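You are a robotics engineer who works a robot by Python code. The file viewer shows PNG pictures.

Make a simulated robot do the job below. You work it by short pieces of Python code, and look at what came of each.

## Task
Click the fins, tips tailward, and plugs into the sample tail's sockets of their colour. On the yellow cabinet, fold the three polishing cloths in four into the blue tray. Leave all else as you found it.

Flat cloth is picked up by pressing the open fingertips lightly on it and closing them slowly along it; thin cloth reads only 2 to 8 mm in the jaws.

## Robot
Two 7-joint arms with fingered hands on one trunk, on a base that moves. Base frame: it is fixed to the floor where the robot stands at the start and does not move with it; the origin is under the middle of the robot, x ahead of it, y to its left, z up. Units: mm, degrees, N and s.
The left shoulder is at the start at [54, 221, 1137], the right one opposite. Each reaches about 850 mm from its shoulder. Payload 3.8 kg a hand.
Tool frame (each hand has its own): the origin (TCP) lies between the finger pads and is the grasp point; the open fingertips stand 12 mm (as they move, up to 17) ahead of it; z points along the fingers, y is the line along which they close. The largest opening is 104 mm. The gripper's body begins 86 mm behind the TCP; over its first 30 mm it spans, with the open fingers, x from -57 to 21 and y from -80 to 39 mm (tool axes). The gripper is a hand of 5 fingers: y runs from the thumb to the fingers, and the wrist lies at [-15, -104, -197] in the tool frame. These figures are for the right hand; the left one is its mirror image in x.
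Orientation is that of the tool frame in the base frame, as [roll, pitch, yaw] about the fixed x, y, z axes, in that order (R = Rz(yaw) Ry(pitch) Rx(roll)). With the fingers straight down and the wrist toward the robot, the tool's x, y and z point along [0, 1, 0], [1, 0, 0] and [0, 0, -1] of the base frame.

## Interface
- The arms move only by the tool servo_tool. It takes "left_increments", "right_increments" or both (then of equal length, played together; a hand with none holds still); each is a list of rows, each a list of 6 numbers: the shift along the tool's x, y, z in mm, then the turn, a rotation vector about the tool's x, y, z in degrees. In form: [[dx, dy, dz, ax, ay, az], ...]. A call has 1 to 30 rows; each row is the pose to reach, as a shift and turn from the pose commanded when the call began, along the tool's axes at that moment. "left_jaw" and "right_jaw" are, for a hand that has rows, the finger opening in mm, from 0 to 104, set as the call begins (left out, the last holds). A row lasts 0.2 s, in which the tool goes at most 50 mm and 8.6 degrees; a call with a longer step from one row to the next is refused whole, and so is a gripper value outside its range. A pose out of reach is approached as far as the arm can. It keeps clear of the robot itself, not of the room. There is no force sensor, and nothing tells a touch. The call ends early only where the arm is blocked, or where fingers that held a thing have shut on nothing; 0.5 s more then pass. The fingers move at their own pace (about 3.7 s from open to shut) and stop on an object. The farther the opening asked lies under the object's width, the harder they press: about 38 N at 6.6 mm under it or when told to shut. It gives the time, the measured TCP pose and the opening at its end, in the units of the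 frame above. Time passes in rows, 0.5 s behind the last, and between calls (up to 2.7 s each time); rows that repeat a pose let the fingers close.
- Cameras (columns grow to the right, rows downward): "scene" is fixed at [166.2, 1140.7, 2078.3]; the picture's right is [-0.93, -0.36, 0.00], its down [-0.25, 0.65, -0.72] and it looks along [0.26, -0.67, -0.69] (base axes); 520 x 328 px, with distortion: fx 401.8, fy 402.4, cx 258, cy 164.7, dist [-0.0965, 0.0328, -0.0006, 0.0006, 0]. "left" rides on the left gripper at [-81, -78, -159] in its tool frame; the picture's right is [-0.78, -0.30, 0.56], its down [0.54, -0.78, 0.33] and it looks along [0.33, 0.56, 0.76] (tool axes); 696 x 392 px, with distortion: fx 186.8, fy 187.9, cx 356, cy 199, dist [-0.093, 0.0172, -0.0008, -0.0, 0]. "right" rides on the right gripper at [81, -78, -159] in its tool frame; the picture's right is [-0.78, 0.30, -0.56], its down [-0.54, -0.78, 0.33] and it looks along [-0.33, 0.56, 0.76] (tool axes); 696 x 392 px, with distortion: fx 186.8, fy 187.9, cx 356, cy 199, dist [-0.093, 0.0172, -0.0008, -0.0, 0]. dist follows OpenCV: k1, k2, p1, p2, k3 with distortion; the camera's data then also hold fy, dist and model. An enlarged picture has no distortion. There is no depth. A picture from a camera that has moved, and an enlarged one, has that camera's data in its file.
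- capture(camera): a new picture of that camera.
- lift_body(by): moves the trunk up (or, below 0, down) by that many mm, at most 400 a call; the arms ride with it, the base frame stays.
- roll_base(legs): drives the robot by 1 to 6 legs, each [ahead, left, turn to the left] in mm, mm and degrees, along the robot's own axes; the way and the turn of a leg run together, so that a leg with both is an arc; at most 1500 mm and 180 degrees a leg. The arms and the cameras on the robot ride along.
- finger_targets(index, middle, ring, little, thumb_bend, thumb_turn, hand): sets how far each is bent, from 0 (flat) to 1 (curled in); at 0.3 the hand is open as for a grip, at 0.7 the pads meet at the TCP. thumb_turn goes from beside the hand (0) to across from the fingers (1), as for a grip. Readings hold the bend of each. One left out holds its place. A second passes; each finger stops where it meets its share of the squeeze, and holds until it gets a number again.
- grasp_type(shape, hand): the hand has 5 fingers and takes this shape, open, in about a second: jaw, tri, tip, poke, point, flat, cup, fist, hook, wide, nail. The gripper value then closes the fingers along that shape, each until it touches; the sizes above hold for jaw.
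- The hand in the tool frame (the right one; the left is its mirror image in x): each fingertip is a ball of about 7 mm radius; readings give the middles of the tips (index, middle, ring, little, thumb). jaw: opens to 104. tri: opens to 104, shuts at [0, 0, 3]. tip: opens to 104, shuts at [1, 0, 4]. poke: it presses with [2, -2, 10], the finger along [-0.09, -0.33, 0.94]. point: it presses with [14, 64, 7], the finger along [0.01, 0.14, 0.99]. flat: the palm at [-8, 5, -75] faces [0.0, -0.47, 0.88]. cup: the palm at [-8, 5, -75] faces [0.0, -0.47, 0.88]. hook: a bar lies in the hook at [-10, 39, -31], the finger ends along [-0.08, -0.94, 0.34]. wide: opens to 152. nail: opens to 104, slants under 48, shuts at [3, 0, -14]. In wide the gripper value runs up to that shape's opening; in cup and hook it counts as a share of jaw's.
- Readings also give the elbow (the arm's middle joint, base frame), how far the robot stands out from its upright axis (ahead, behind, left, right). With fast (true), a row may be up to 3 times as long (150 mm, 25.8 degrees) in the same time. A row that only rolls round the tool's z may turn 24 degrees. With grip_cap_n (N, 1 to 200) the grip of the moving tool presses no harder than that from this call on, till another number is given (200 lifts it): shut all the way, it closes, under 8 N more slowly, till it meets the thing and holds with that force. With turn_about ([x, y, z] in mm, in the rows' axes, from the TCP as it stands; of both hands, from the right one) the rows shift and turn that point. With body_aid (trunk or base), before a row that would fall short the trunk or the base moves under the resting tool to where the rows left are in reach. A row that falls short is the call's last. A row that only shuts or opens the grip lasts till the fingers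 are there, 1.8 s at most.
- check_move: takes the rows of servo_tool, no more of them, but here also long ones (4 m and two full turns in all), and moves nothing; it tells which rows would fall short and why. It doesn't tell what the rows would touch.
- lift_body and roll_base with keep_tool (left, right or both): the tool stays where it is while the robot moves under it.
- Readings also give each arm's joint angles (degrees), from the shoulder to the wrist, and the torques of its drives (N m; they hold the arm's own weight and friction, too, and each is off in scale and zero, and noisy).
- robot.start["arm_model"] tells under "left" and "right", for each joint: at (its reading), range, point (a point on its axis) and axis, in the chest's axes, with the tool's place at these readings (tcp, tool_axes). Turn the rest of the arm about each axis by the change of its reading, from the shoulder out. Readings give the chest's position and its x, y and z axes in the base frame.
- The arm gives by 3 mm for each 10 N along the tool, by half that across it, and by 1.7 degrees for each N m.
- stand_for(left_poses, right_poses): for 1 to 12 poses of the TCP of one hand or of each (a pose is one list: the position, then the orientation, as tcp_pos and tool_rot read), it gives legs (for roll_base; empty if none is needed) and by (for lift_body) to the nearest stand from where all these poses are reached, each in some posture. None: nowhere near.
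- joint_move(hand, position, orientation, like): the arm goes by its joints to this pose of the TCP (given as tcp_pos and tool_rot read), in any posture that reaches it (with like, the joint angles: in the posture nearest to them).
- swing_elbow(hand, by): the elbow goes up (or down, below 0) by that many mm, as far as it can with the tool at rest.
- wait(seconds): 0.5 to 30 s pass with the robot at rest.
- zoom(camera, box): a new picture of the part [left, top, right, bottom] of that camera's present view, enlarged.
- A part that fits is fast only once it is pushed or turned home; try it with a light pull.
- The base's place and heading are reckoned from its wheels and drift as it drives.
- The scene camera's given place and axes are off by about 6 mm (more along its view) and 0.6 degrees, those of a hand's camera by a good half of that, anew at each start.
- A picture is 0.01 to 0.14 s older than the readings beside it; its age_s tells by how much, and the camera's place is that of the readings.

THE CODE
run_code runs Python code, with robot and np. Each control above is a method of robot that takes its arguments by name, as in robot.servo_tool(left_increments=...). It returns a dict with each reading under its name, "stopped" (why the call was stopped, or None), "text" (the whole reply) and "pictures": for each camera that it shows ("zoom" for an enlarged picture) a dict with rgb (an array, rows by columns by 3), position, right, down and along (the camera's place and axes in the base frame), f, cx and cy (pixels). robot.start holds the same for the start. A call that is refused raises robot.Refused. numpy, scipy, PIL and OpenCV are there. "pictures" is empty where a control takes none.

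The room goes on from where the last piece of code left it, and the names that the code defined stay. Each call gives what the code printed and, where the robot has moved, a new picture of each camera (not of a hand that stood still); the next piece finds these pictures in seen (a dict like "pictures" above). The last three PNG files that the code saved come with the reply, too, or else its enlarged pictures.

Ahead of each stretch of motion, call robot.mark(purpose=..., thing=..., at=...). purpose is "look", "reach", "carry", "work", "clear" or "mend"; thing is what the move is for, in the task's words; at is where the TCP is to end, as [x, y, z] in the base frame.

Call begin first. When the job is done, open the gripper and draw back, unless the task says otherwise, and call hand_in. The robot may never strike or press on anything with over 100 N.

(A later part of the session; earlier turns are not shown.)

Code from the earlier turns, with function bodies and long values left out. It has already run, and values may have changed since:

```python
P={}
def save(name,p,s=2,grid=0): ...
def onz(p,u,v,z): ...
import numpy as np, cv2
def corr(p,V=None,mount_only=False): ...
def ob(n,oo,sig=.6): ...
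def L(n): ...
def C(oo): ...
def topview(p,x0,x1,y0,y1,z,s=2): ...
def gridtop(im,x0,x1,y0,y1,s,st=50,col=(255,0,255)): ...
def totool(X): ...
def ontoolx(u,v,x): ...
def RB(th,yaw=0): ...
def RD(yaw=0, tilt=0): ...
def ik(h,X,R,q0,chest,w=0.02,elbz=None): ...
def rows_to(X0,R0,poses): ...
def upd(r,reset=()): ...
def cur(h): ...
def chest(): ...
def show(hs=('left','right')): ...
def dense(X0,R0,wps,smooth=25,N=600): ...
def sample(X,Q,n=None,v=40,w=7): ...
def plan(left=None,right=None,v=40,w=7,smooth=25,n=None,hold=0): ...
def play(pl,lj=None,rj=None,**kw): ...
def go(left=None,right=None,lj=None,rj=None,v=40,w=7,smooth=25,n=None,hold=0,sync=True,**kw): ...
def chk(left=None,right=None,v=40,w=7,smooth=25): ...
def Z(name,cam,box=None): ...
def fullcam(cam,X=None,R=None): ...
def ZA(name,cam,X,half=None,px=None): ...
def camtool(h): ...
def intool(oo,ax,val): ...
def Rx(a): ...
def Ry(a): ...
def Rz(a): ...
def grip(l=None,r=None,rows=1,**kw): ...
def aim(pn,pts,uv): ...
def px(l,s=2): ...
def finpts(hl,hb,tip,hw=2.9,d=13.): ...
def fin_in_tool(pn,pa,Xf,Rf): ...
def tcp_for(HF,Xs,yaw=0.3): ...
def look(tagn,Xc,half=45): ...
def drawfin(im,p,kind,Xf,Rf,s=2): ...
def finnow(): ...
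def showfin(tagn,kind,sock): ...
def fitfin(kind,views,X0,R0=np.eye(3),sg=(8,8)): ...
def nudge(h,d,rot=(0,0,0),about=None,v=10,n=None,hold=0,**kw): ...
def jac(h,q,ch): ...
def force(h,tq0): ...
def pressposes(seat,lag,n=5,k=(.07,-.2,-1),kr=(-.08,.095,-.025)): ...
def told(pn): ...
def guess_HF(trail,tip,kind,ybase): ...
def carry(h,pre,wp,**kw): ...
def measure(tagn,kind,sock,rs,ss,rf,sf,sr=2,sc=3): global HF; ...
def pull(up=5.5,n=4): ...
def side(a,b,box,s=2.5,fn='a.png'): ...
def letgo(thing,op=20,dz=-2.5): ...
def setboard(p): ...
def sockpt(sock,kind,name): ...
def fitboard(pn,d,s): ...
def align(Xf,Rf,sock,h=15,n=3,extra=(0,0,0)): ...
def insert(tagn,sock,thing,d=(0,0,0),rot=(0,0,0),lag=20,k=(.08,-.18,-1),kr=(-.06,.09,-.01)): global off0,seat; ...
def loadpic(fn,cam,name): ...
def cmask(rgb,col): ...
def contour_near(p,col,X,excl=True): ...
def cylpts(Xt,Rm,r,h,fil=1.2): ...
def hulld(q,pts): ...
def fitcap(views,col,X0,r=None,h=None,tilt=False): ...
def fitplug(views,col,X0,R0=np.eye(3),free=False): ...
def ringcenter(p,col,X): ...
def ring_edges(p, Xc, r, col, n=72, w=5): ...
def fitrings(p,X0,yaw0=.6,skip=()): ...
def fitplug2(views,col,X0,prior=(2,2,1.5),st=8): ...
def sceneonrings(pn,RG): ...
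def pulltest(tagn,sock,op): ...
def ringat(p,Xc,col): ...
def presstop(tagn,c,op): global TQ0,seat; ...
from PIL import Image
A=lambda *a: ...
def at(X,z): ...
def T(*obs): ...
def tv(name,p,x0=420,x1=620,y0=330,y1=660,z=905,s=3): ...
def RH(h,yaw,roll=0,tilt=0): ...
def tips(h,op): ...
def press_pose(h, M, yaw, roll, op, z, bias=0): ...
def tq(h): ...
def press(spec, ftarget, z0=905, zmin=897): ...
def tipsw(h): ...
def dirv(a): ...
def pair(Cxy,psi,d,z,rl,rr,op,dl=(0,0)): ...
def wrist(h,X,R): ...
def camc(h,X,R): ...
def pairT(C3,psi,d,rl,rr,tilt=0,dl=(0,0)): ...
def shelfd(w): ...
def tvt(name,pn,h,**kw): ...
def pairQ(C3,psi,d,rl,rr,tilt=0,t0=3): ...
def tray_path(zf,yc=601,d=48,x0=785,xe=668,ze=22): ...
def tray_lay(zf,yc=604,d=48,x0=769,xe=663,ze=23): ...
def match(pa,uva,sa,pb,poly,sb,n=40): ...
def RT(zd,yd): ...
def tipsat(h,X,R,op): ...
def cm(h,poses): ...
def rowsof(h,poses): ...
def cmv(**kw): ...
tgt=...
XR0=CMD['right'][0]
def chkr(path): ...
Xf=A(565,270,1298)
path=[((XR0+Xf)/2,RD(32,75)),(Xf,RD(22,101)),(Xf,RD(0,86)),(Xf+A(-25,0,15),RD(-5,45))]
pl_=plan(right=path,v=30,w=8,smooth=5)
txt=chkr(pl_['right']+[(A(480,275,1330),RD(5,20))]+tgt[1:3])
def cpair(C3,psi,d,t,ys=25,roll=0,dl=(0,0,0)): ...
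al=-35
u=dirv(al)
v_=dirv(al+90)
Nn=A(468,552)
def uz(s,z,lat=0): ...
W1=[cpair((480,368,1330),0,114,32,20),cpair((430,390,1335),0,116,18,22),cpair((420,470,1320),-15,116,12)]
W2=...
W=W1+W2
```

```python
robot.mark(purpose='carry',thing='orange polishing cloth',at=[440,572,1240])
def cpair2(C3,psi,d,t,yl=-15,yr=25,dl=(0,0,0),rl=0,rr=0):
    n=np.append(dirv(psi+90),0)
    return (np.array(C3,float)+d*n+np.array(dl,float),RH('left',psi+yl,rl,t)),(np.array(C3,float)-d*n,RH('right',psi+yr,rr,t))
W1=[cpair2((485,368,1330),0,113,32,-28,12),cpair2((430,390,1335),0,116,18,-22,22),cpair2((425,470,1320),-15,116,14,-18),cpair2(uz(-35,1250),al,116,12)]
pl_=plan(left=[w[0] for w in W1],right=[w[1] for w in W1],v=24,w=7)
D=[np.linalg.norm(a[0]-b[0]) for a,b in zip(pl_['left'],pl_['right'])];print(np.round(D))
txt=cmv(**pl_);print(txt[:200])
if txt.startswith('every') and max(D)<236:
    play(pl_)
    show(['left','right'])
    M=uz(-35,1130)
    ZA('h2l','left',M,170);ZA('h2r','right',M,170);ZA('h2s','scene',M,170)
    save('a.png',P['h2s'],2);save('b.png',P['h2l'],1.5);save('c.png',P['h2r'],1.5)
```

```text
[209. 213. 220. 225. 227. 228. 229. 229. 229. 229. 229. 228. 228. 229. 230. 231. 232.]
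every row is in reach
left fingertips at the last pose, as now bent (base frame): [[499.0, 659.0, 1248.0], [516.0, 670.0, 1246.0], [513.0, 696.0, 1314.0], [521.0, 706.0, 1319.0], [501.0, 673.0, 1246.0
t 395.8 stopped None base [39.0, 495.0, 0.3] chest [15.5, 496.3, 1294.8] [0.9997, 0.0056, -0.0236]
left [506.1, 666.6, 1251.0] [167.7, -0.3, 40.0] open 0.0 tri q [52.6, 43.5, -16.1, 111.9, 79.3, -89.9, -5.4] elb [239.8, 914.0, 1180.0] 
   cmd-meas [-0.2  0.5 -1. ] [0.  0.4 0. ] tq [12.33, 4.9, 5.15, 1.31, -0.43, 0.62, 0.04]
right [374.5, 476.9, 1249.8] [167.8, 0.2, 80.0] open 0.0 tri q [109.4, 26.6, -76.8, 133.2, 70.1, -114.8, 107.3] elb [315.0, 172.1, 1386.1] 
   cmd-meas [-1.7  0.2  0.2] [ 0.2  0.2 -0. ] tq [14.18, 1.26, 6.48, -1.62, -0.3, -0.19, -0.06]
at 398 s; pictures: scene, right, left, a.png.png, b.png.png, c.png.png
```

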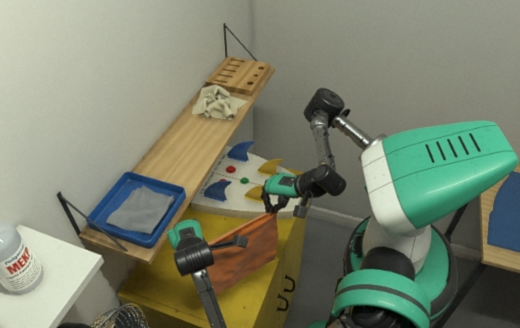

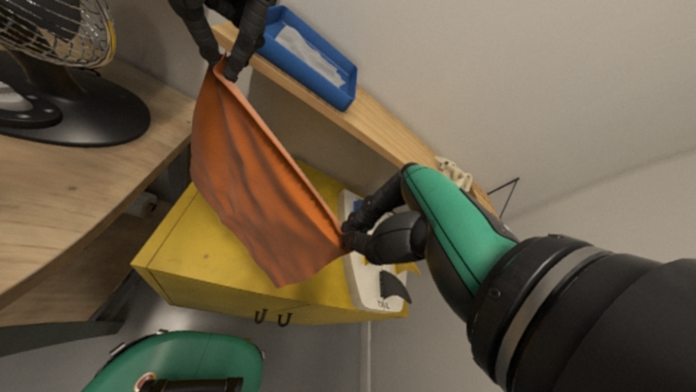

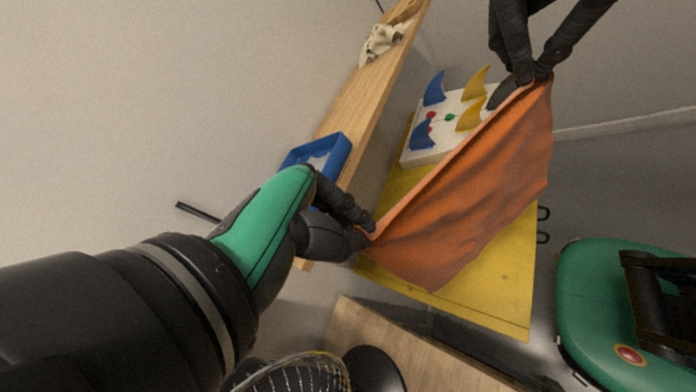

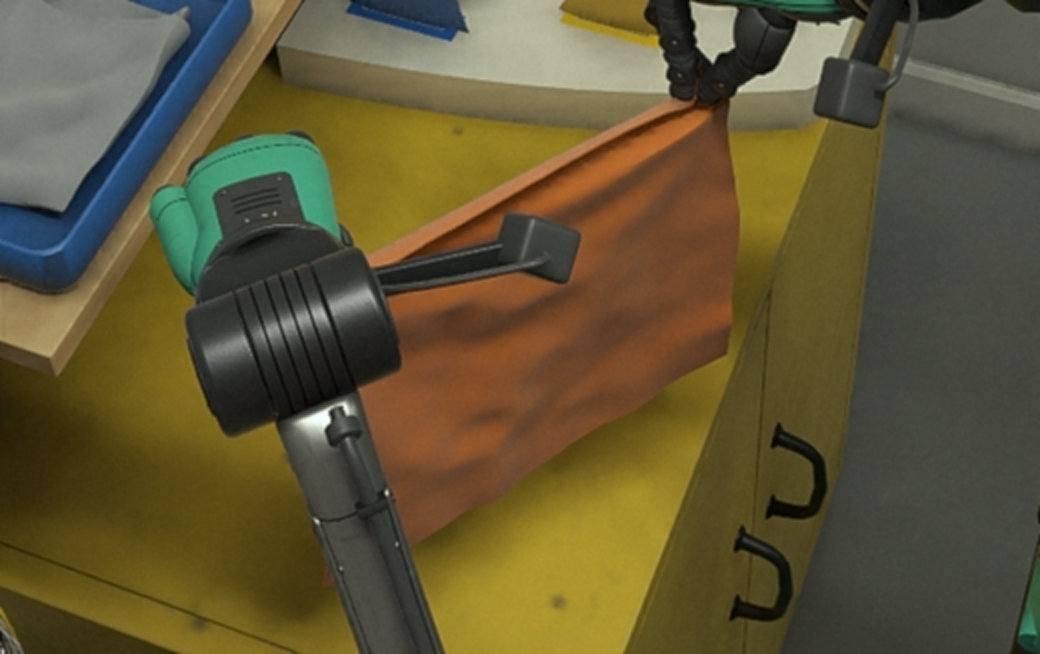

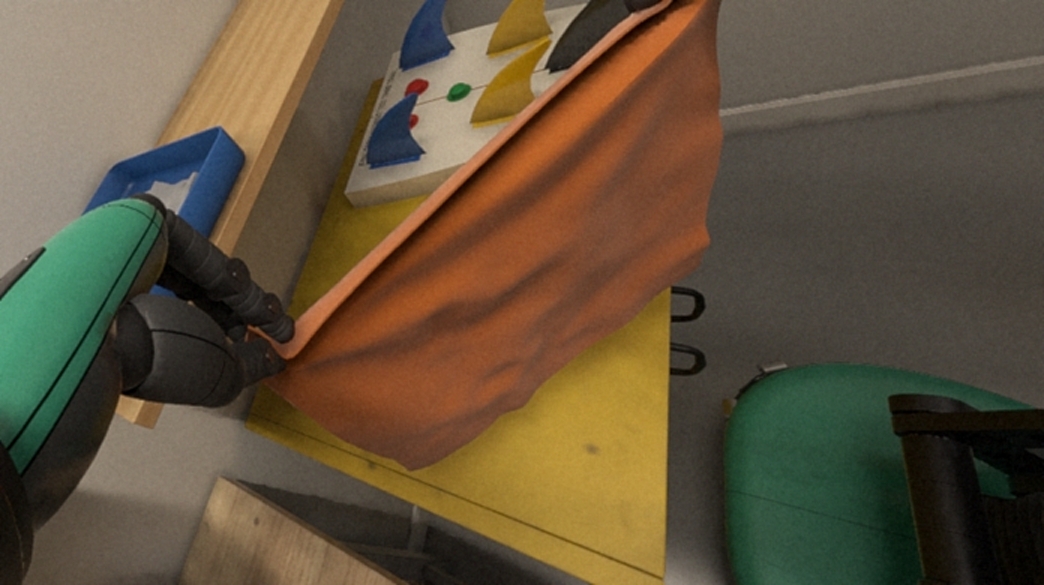

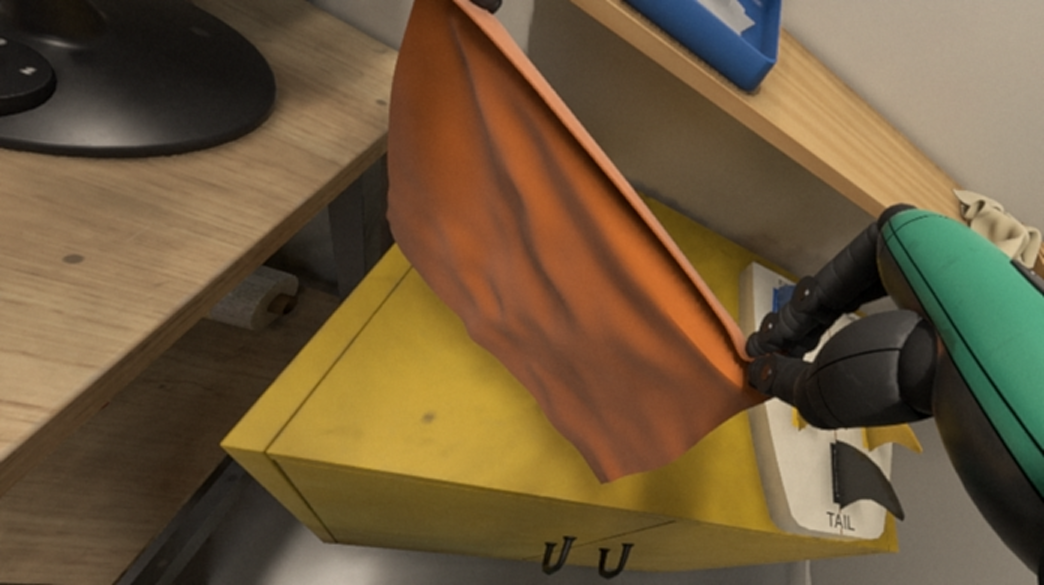

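```python
pl=told('h2l');pr=told('h2r');ps=corr('h2s')
print('BR',T((pr,(605,483),1.5),(ps,(727,355),2)),'BL',T((pl,(410,470),1.5),(ps,(322,585),2)))
robot.mark(purpose='work',thing='orange polishing cloth, lay flat',at=[568,341,978])
W2=[cpair2(uz(-38,1178),al,115,12),cpair2(uz(-8,1122),al,115,16),cpair2(uz(95,1035),al,115,27),cpair2(uz(203,978),al,115,28)]
pl_=plan(left=[w[0] for w in W2],right=[w[1] for w in W2],v=22,w=7)
print(min(shelfd(wrist('left',*l)) for l in pl_['left']))
txt=cmv(**pl_);print(txt[:100])
if txt.startswith('every'):
    play(pl_)
    show(['left','right'])
    ZA('k1s','scene',A(530,510,910),190);save('a.png',P['k1s'],2)
    Z('k1L','left');Z('k1R','right')
    tv('b.png',corr('k1s'),360,720,320,720,903,2.2);tv('c.png',told('k1R'),360,720,320,720,903,2.2)
```

```text
BR (array([361.6, 464.4, 984.5]), [5.3, 5.3]) BL (array([ 516. ,  690.6, 1006.4]), [1.2, 1.2])
97.05061230475964
every row is in reach
left fingertips at the last pose, as now bent (base frame): [[695.0, 521.0, 97
t 403.5 stopped None base [39.0, 495.0, 0.3] chest [15.7, 496.1, 1294.0] [0.9997, 0.0056, -0.0241]
left [701.3, 529.2, 980.4] [151.8, -0.1, 40.0] open 0.0 tri q [45.2, 10.7, -27.4, 57.6, 72.3, -44.3, -52.5] elb [273.0, 760.0, 1103.0] 
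   cmd-meas [-1.1  0.6 -2.4] [0.1 0.2 0. ] tq [16.18, -0.15, 3.26, 6.16, 0.81, 0.63, 0.04]
right [568.5, 340.5, 977.8] [152.1, 0.3, 79.8] open 0.0 tri q [92.7, 42.2, -125.4, 114.2, 5.6, -74.4, 117.7] elb [290.0, 97.9, 1281.9] 
   cmd-meas [-0.2  0.9  0.2] [ 0.3 -0.2  0.2] tq [16.94, 0.06, 6.99, 0.89, -0.58, -0.25, 0.02]
at 404 s; pictures: scene, right, left, a.png.png, b.png, c.png
```

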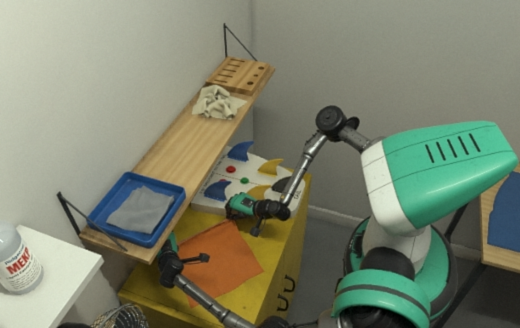

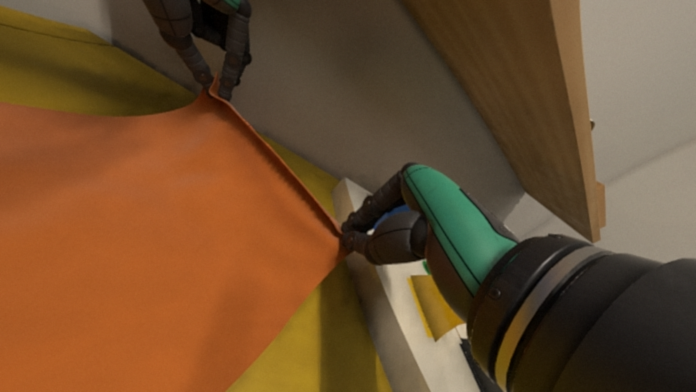

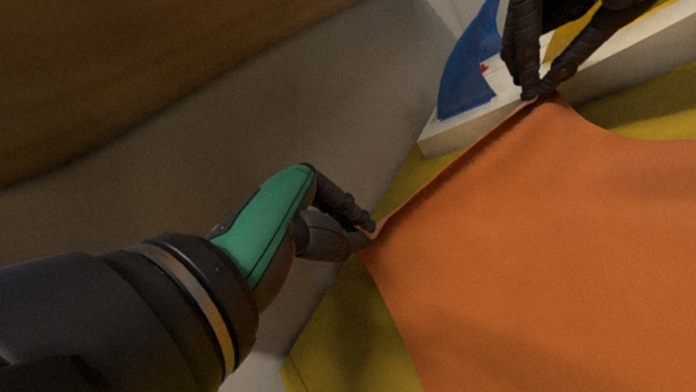

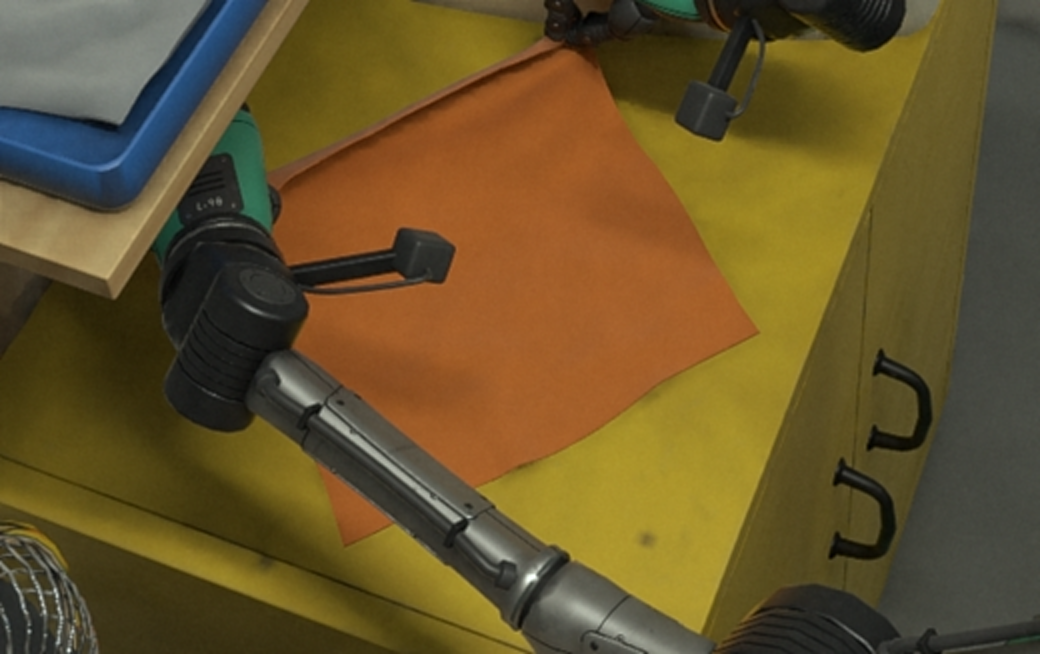

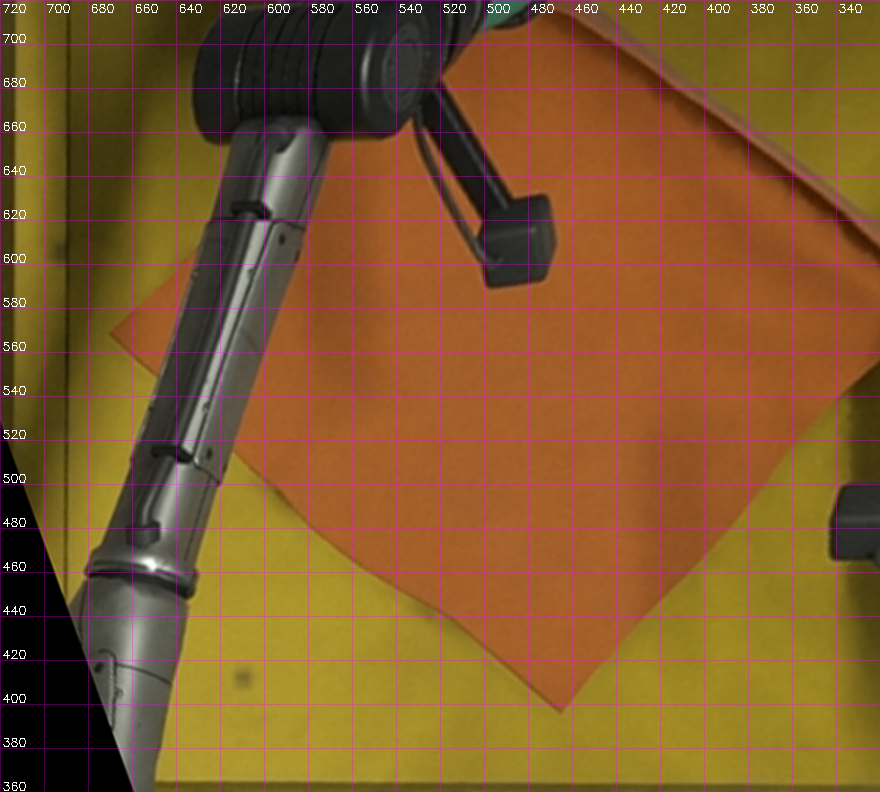

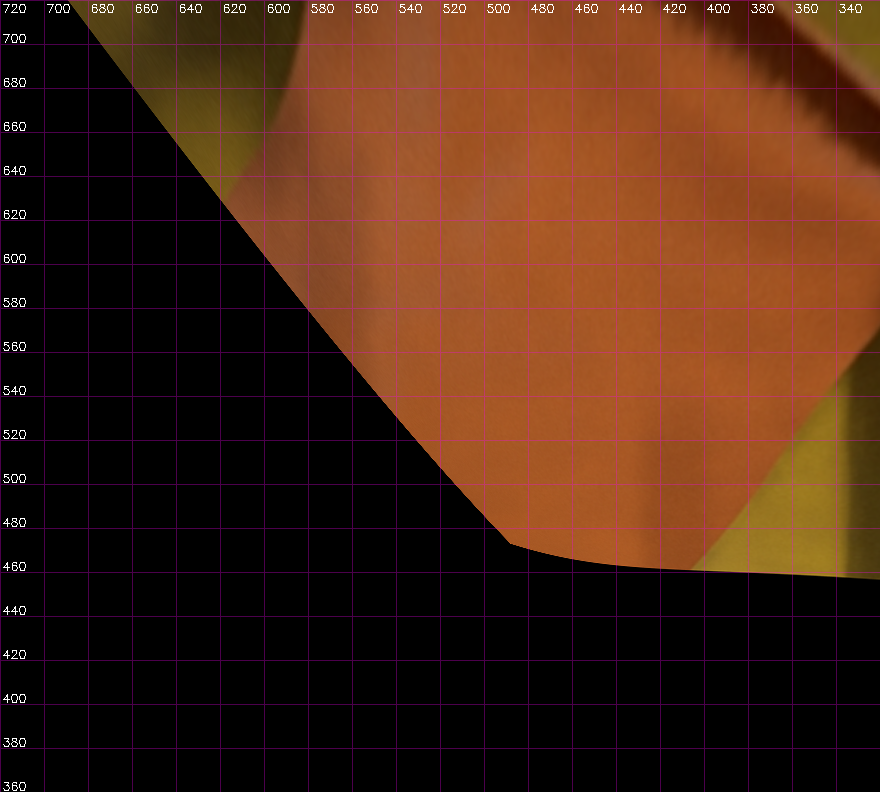

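```python
ZA('pl_r','right',cur('left')[0],40);ZA('pr_l','left',cur('right')[0],40);ZA('pl_l','left',cur('left')[0],35);ZA('pr_r','right',cur('right')[0],35)
def cat(ps_,s=1):
    return np.concatenate([np.array(Image.fromarray(P[n]['rgb']).resize((696,392))) for n in ps_],0)
Image.fromarray(cat(['pl_r','pl_l'])).resize((870,980)).save('a.png');Image.fromarray(cat(['pr_l','pr_r'])).resize((870,980)).save('b.png')
ps=corr('k1s');print(onz(ps,*px((760,333),2),903),onz(ps,*px((344,546),2),903))
```

```text
[395.4 465.7 903. ] [568.8 670.4 903. ]
at 404 s; pictures: a.png, b.png
```

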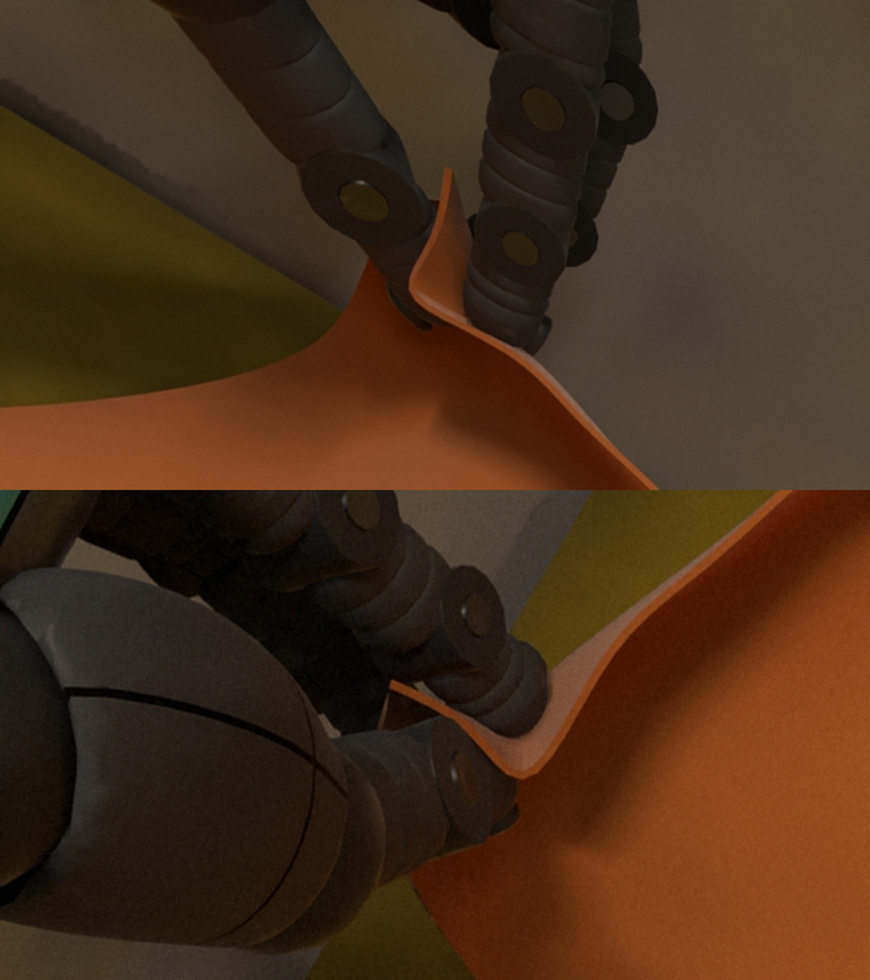

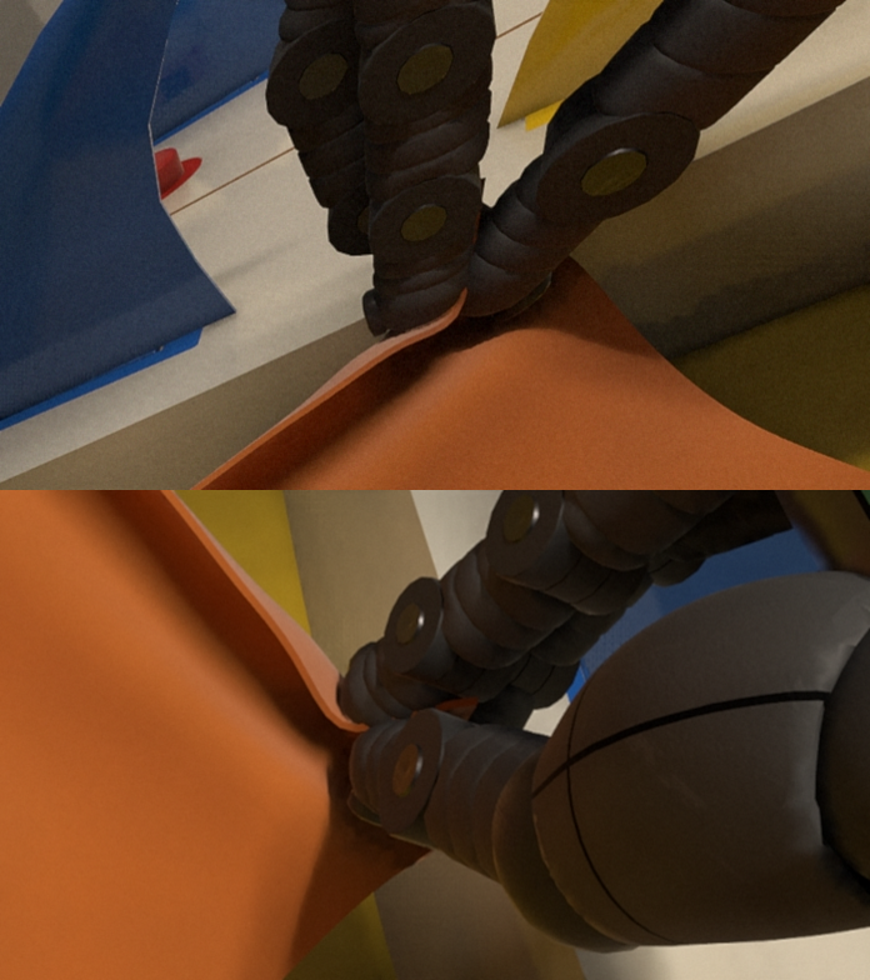

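```python
robot.mark(purpose='work',thing='orange polishing cloth, first fold',at=[417,472,919])
NR=A(395.4,465.7);NL=A(568.8,670.4);v_=(NL-NR)/np.linalg.norm(NL-NR);u=A(v_[1],-v_[0]);al=np.degrees(np.arctan2(u[1],u[0]));print(al)
def fL(s,h,yo,t,lat=-25): return (np.append(NL+s*u+lat*v_+A(0,5),906+h),RH('left',al+yo,0,t))
def fR(s,h,yo,t,lat=17): return (np.append(NR+s*u+lat*v_,906+h),RH('right',al+yo,0,t))
Lw=[fL(165,88,-13,28),fL(135,105,-15,26),fL(100,88,-20,22),fL(58,48,-27,16),fL(34,30,-32,12)]
Rw=[fR(172,93,30,26),fR(135,115,32,22),fR(100,96,33,18),fR(55,54,34,14),fR(27,32,35,12)]
pl_=plan(left=Lw,right=Rw,v=18,smooth=15)
D=[np.linalg.norm(a[0]-b[0]) for a,b in zip(pl_['left'],pl_['right'])];print(np.round(D),min(shelfd(wrist('left',*l)) for l in pl_['left']))
txt=cmv(**pl_);print(txt[:100])
if txt.startswith('every') and max(D)<234:
    play(pl_)
    show(['left','right'])
    ZA('k1s','scene',A(530,520,910),170);save('a.png',P['k1s'],2)
    ZA('k1l','left',A(520,540,910),150);ZA('k1r','right',A(520,540,910),150)
    save('b.png',P['k1l'],1.5);save('c.png',P['k1r'],1.5)
```

```text
-40.26771202153928
[230. 230. 230. 231. 231. 231. 230. 230. 230. 230. 230. 230. 230. 230.] 84.20802477000979
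every row is in reach
left fingertips at the last pose, as now bent (base frame): [[570.0, 630.0, 93
t 406.7 stopped None base [39.0, 495.0, 0.3] chest [15.4, 496.4, 1294.8] [0.9997, 0.0056, -0.0235]
left [579.2, 633.2, 937.8] [167.8, 0.0, 17.6] open 0.0 tri q [36.9, 28.2, -28.4, 73.6, 80.5, -70.4, -62.2] elb [228.0, 844.0, 1095.0] 
   cmd-meas [-0.6  1.1 -1.8] [0.2 0.1 0.1] tq [14.44, 4.8, 4.87, 4.6, 0.64, 0.47, 0.06]
right [426.6, 461.0, 937.9] [168.2, 0.3, 84.6] open 0.0 tri q [85.6, 27.1, -120.2, 123.8, 20.6, -87.9, 119.6] elb [325.9, 166.0, 1252.1] 
   cmd-meas [0.4 0.2 0.1] [ 0.3 -0.2  0.1] tq [14.75, 0.33, 6.15, 2.03, -0.17, -0.17, -0.1]
at 407 s; pictures: scene, right, left, a.png.png, b.png.png, c.png.png
```

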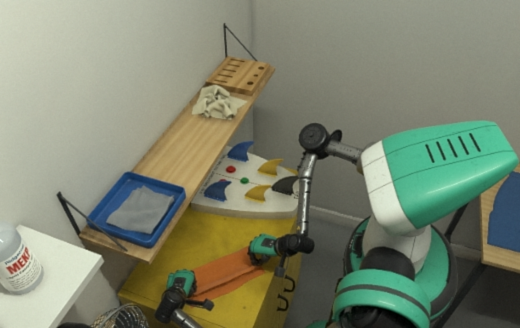

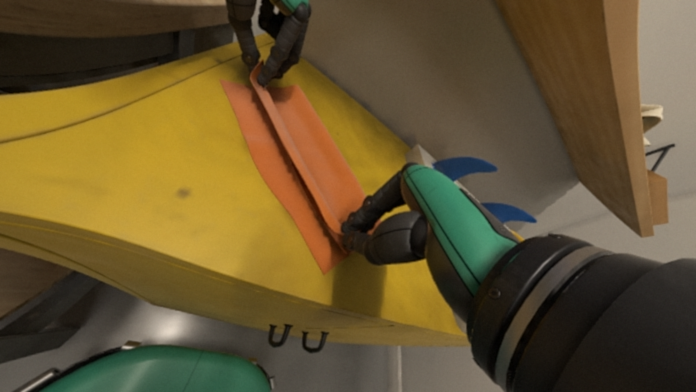

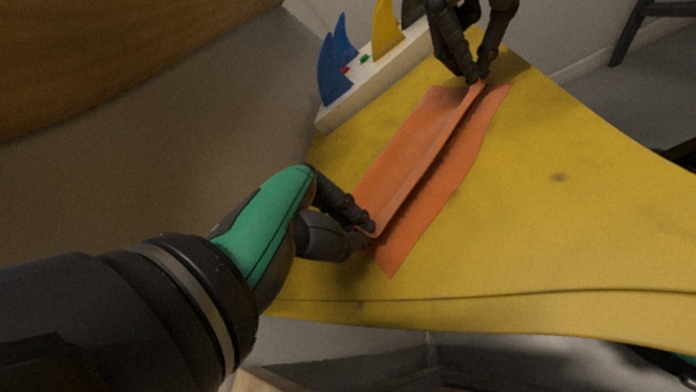

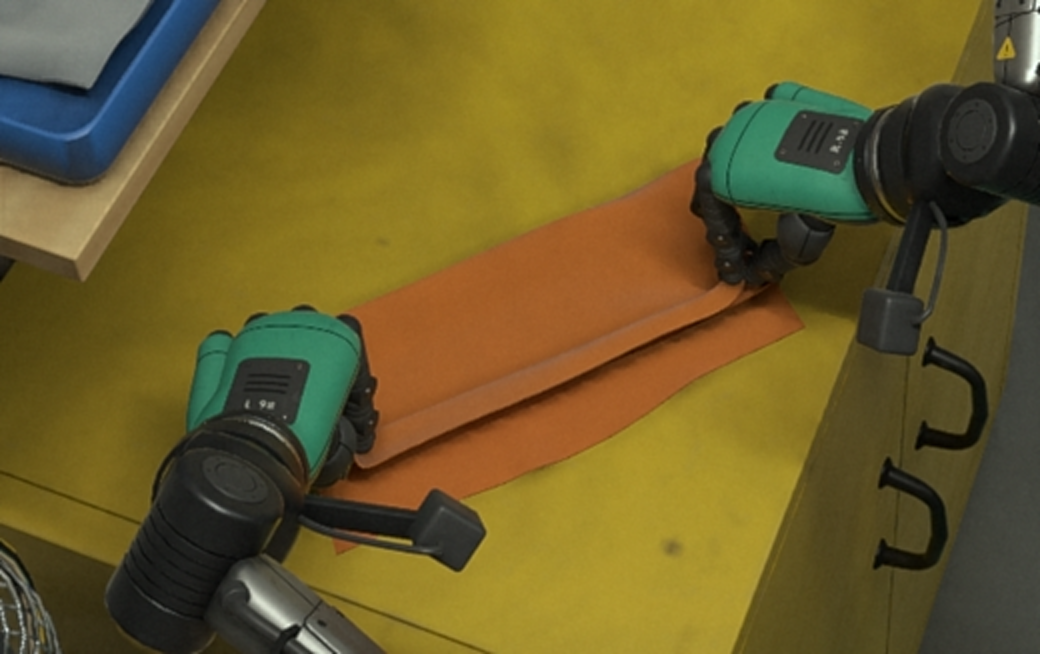

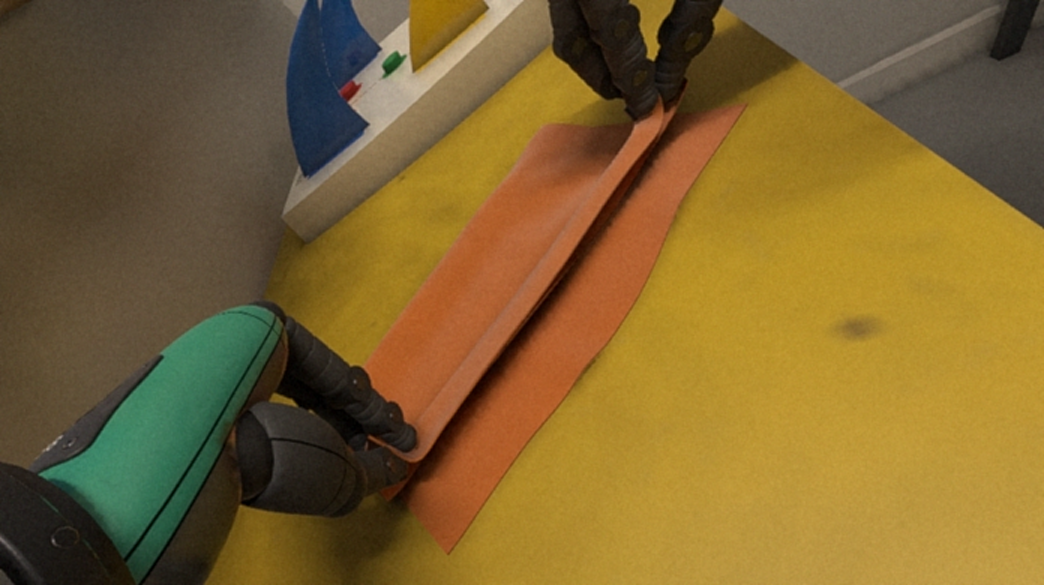

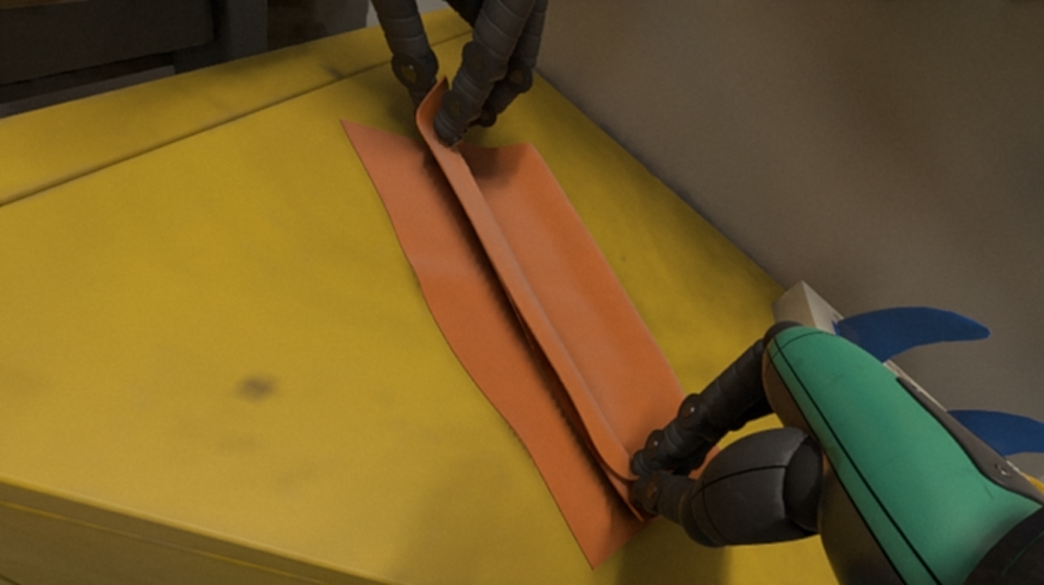

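```python
import inspect
show()
print(tipsw('left'),tipsw('right'))
ZA('m1s','scene',(500,540,905),220);save('a',P['m1s'],2)
Z('m1l','left');Z('m1r','right');save('b',P['m1l'],2);save('c',P['m1r'],2)
```

```text
t 406.7 stopped None base [39.0, 495.0, 0.3] chest [15.4, 496.4, 1294.8] [0.9997, 0.0056, -0.0235]
left [579.2, 633.2, 937.8] [167.8, 0.0, 17.6] open 0.0 tri q [36.9, 28.2, -28.4, 73.6, 80.5, -70.4, -62.2] elb [228.0, 844.0, 1095.0] 
   cmd-meas [-0.6  1.1 -1.8] [0.2 0.1 0.1] tq [14.44, 4.8, 4.87, 4.6, 0.64, 0.47, 0.06]
right [426.6, 461.0, 937.9] [168.2, 0.3, 84.6] open 0.0 tri q [85.6, 27.1, -120.2, 123.8, 20.6, -87.9, 119.6] elb [325.9, 166.0, 1252.1] 
   cmd-meas [0.4 0.2 0.1] [ 0.3 -0.2  0.1] tq [14.75, 0.33, 6.15, 2.03, -0.17, -0.17, -0.1]
[[569.  629.4 935.4]
 [589.4 632.  932.9]
 [576.9 640.1 932.9]] [[430.1 469.1 934.8]
 [427.7 453.4 934.4]
 [420.2 462.6 933. ]]
at 407 s; pictures: a.png, b.png, c.png
```

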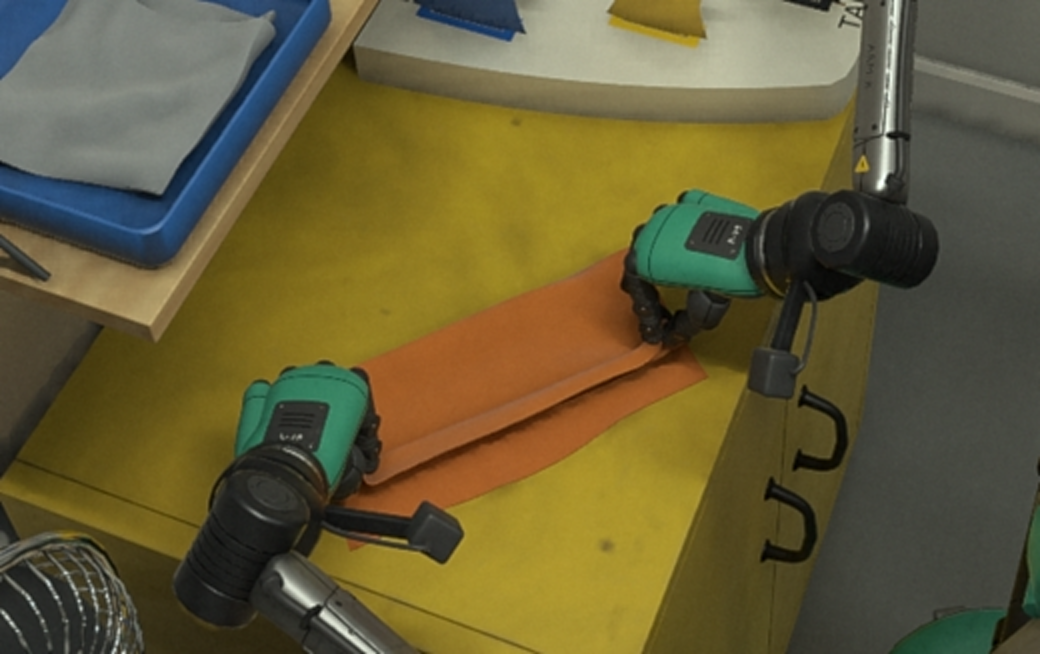

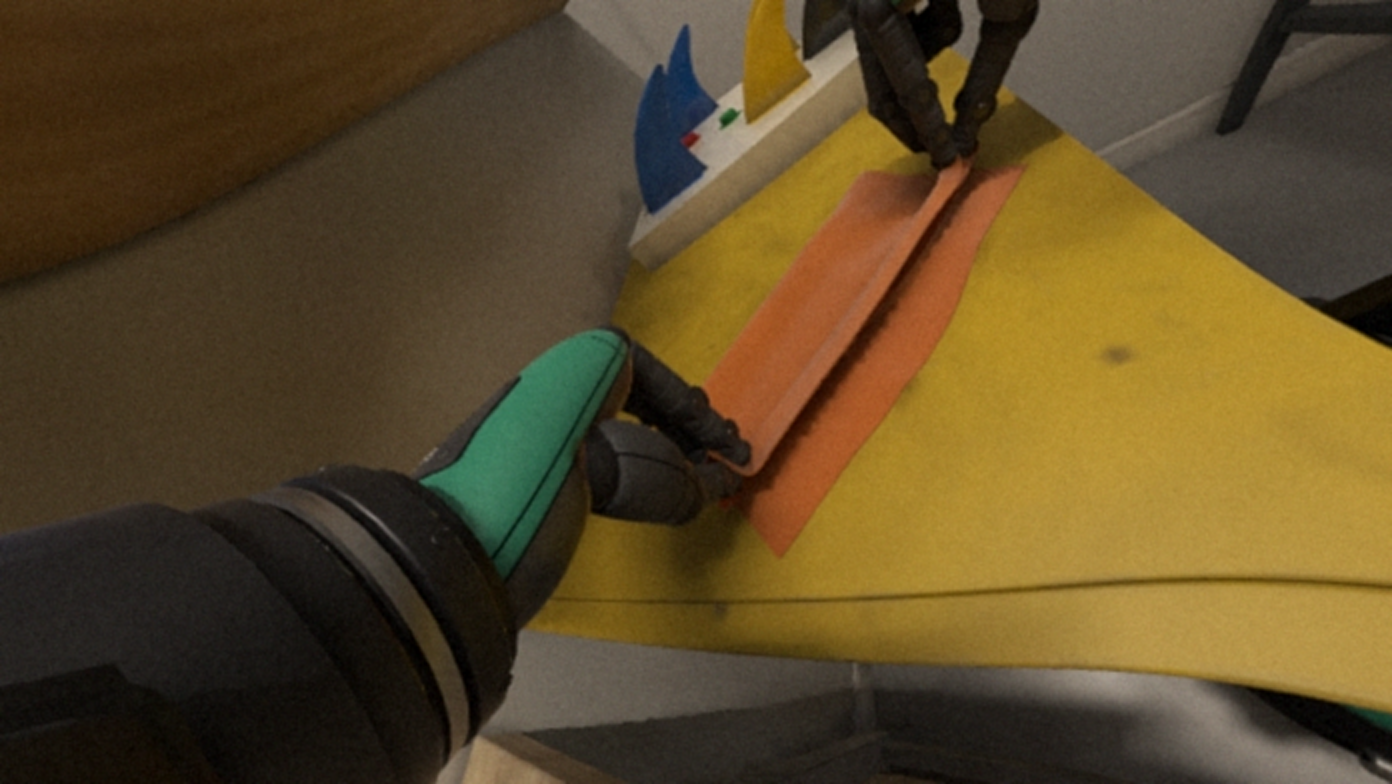

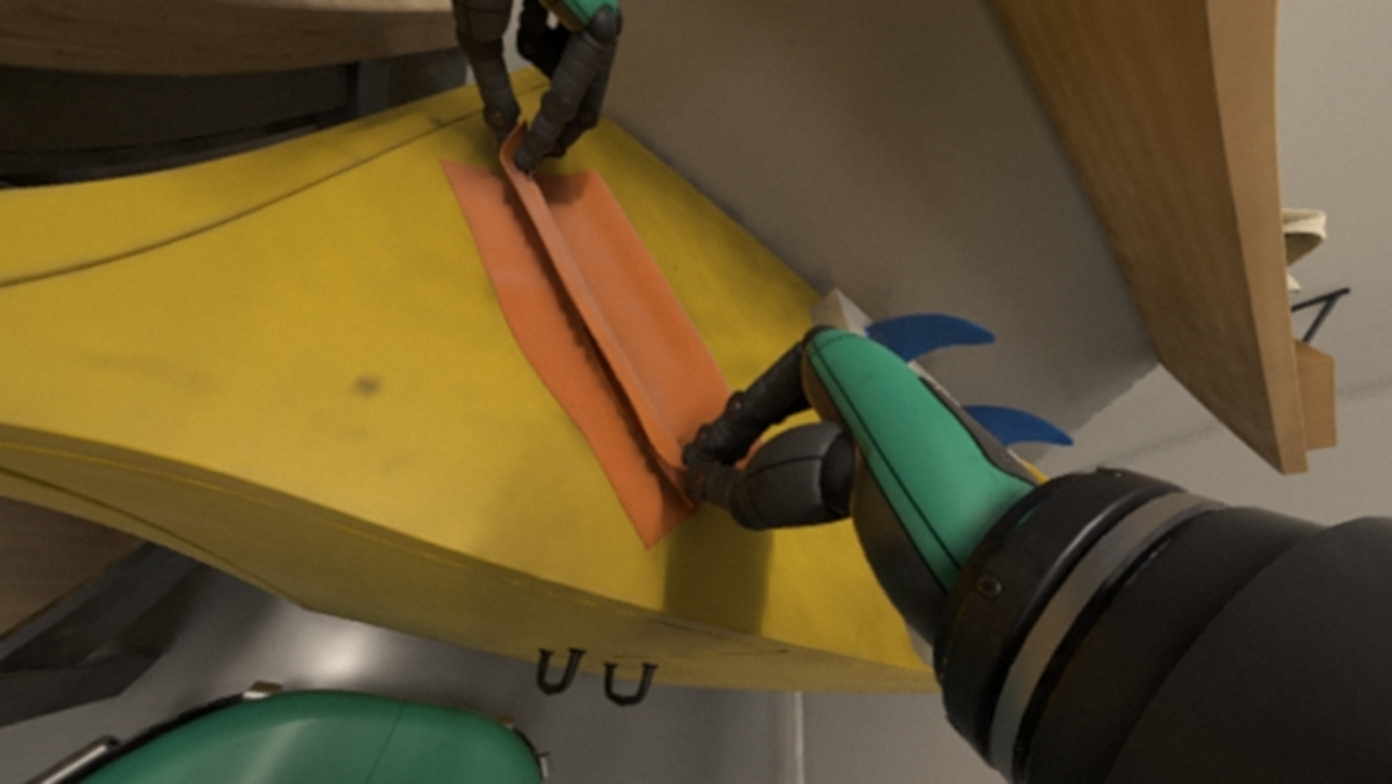

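```python
def sv(X): 
    d=np.array(X)[:2]-NR;return np.round([d@u,d@v_],1)
pl_,pr_,ps_=told('m1l'),told('m1r'),corr('m1s')
for nm,p,pts in (('L',pl_,[(865,172),(790,275),(707,383),(1025,167),(780,556),(955,310)]),('R',pr_,[(597,172),(660,280),(728,392),(442,161),(648,548),(510,335)]),('S',ps_,[(620,252),(500,303),(365,360),(707,377),(350,548),(560,460)])):
    print(nm,[ (sv(onz(p,*px(q,2),906)).tolist()) for q in pts])
print(sv(NL),sv(cur('left')[0]),sv(cur('right')[0]))
print('edge mid',T((pl_,(880,285),2),(pr_,(590,315),2)))
tv('a.png',ps_,360,720,360,720,905,3)
ZA('m2l','left',cur('left')[0],55);ZA('m2r','right',cur('right')[0],55);save('b',P['m2l'],2);save('c',P['m2r'],2)
```

```text
L [[110.6, -15.3], [115.6, 97.4], [125.0, 204.1], [-11.5, 3.9], [-5.3, 266.3], [-16.5, 111.4]]
R [[131.7, 285.2], [122.2, 160.8], [117.3, 54.1], [-1.8, 264.1], [-6.9, -0.1], [-15.1, 130.2]]
S [[115.6, 3.3], [120.5, 100.2], [125.9, 204.0], [-7.1, 0.4], [0.8, 267.8], [-12.0, 119.3]]
[ -0.  268.3] [ 32.  246.6] [26.8 16.6]
edge mid (array([484.8, 545.9, 930.6]), [1.3, 1.3])
at 407 s; pictures: a.png, b.png, c.png
```

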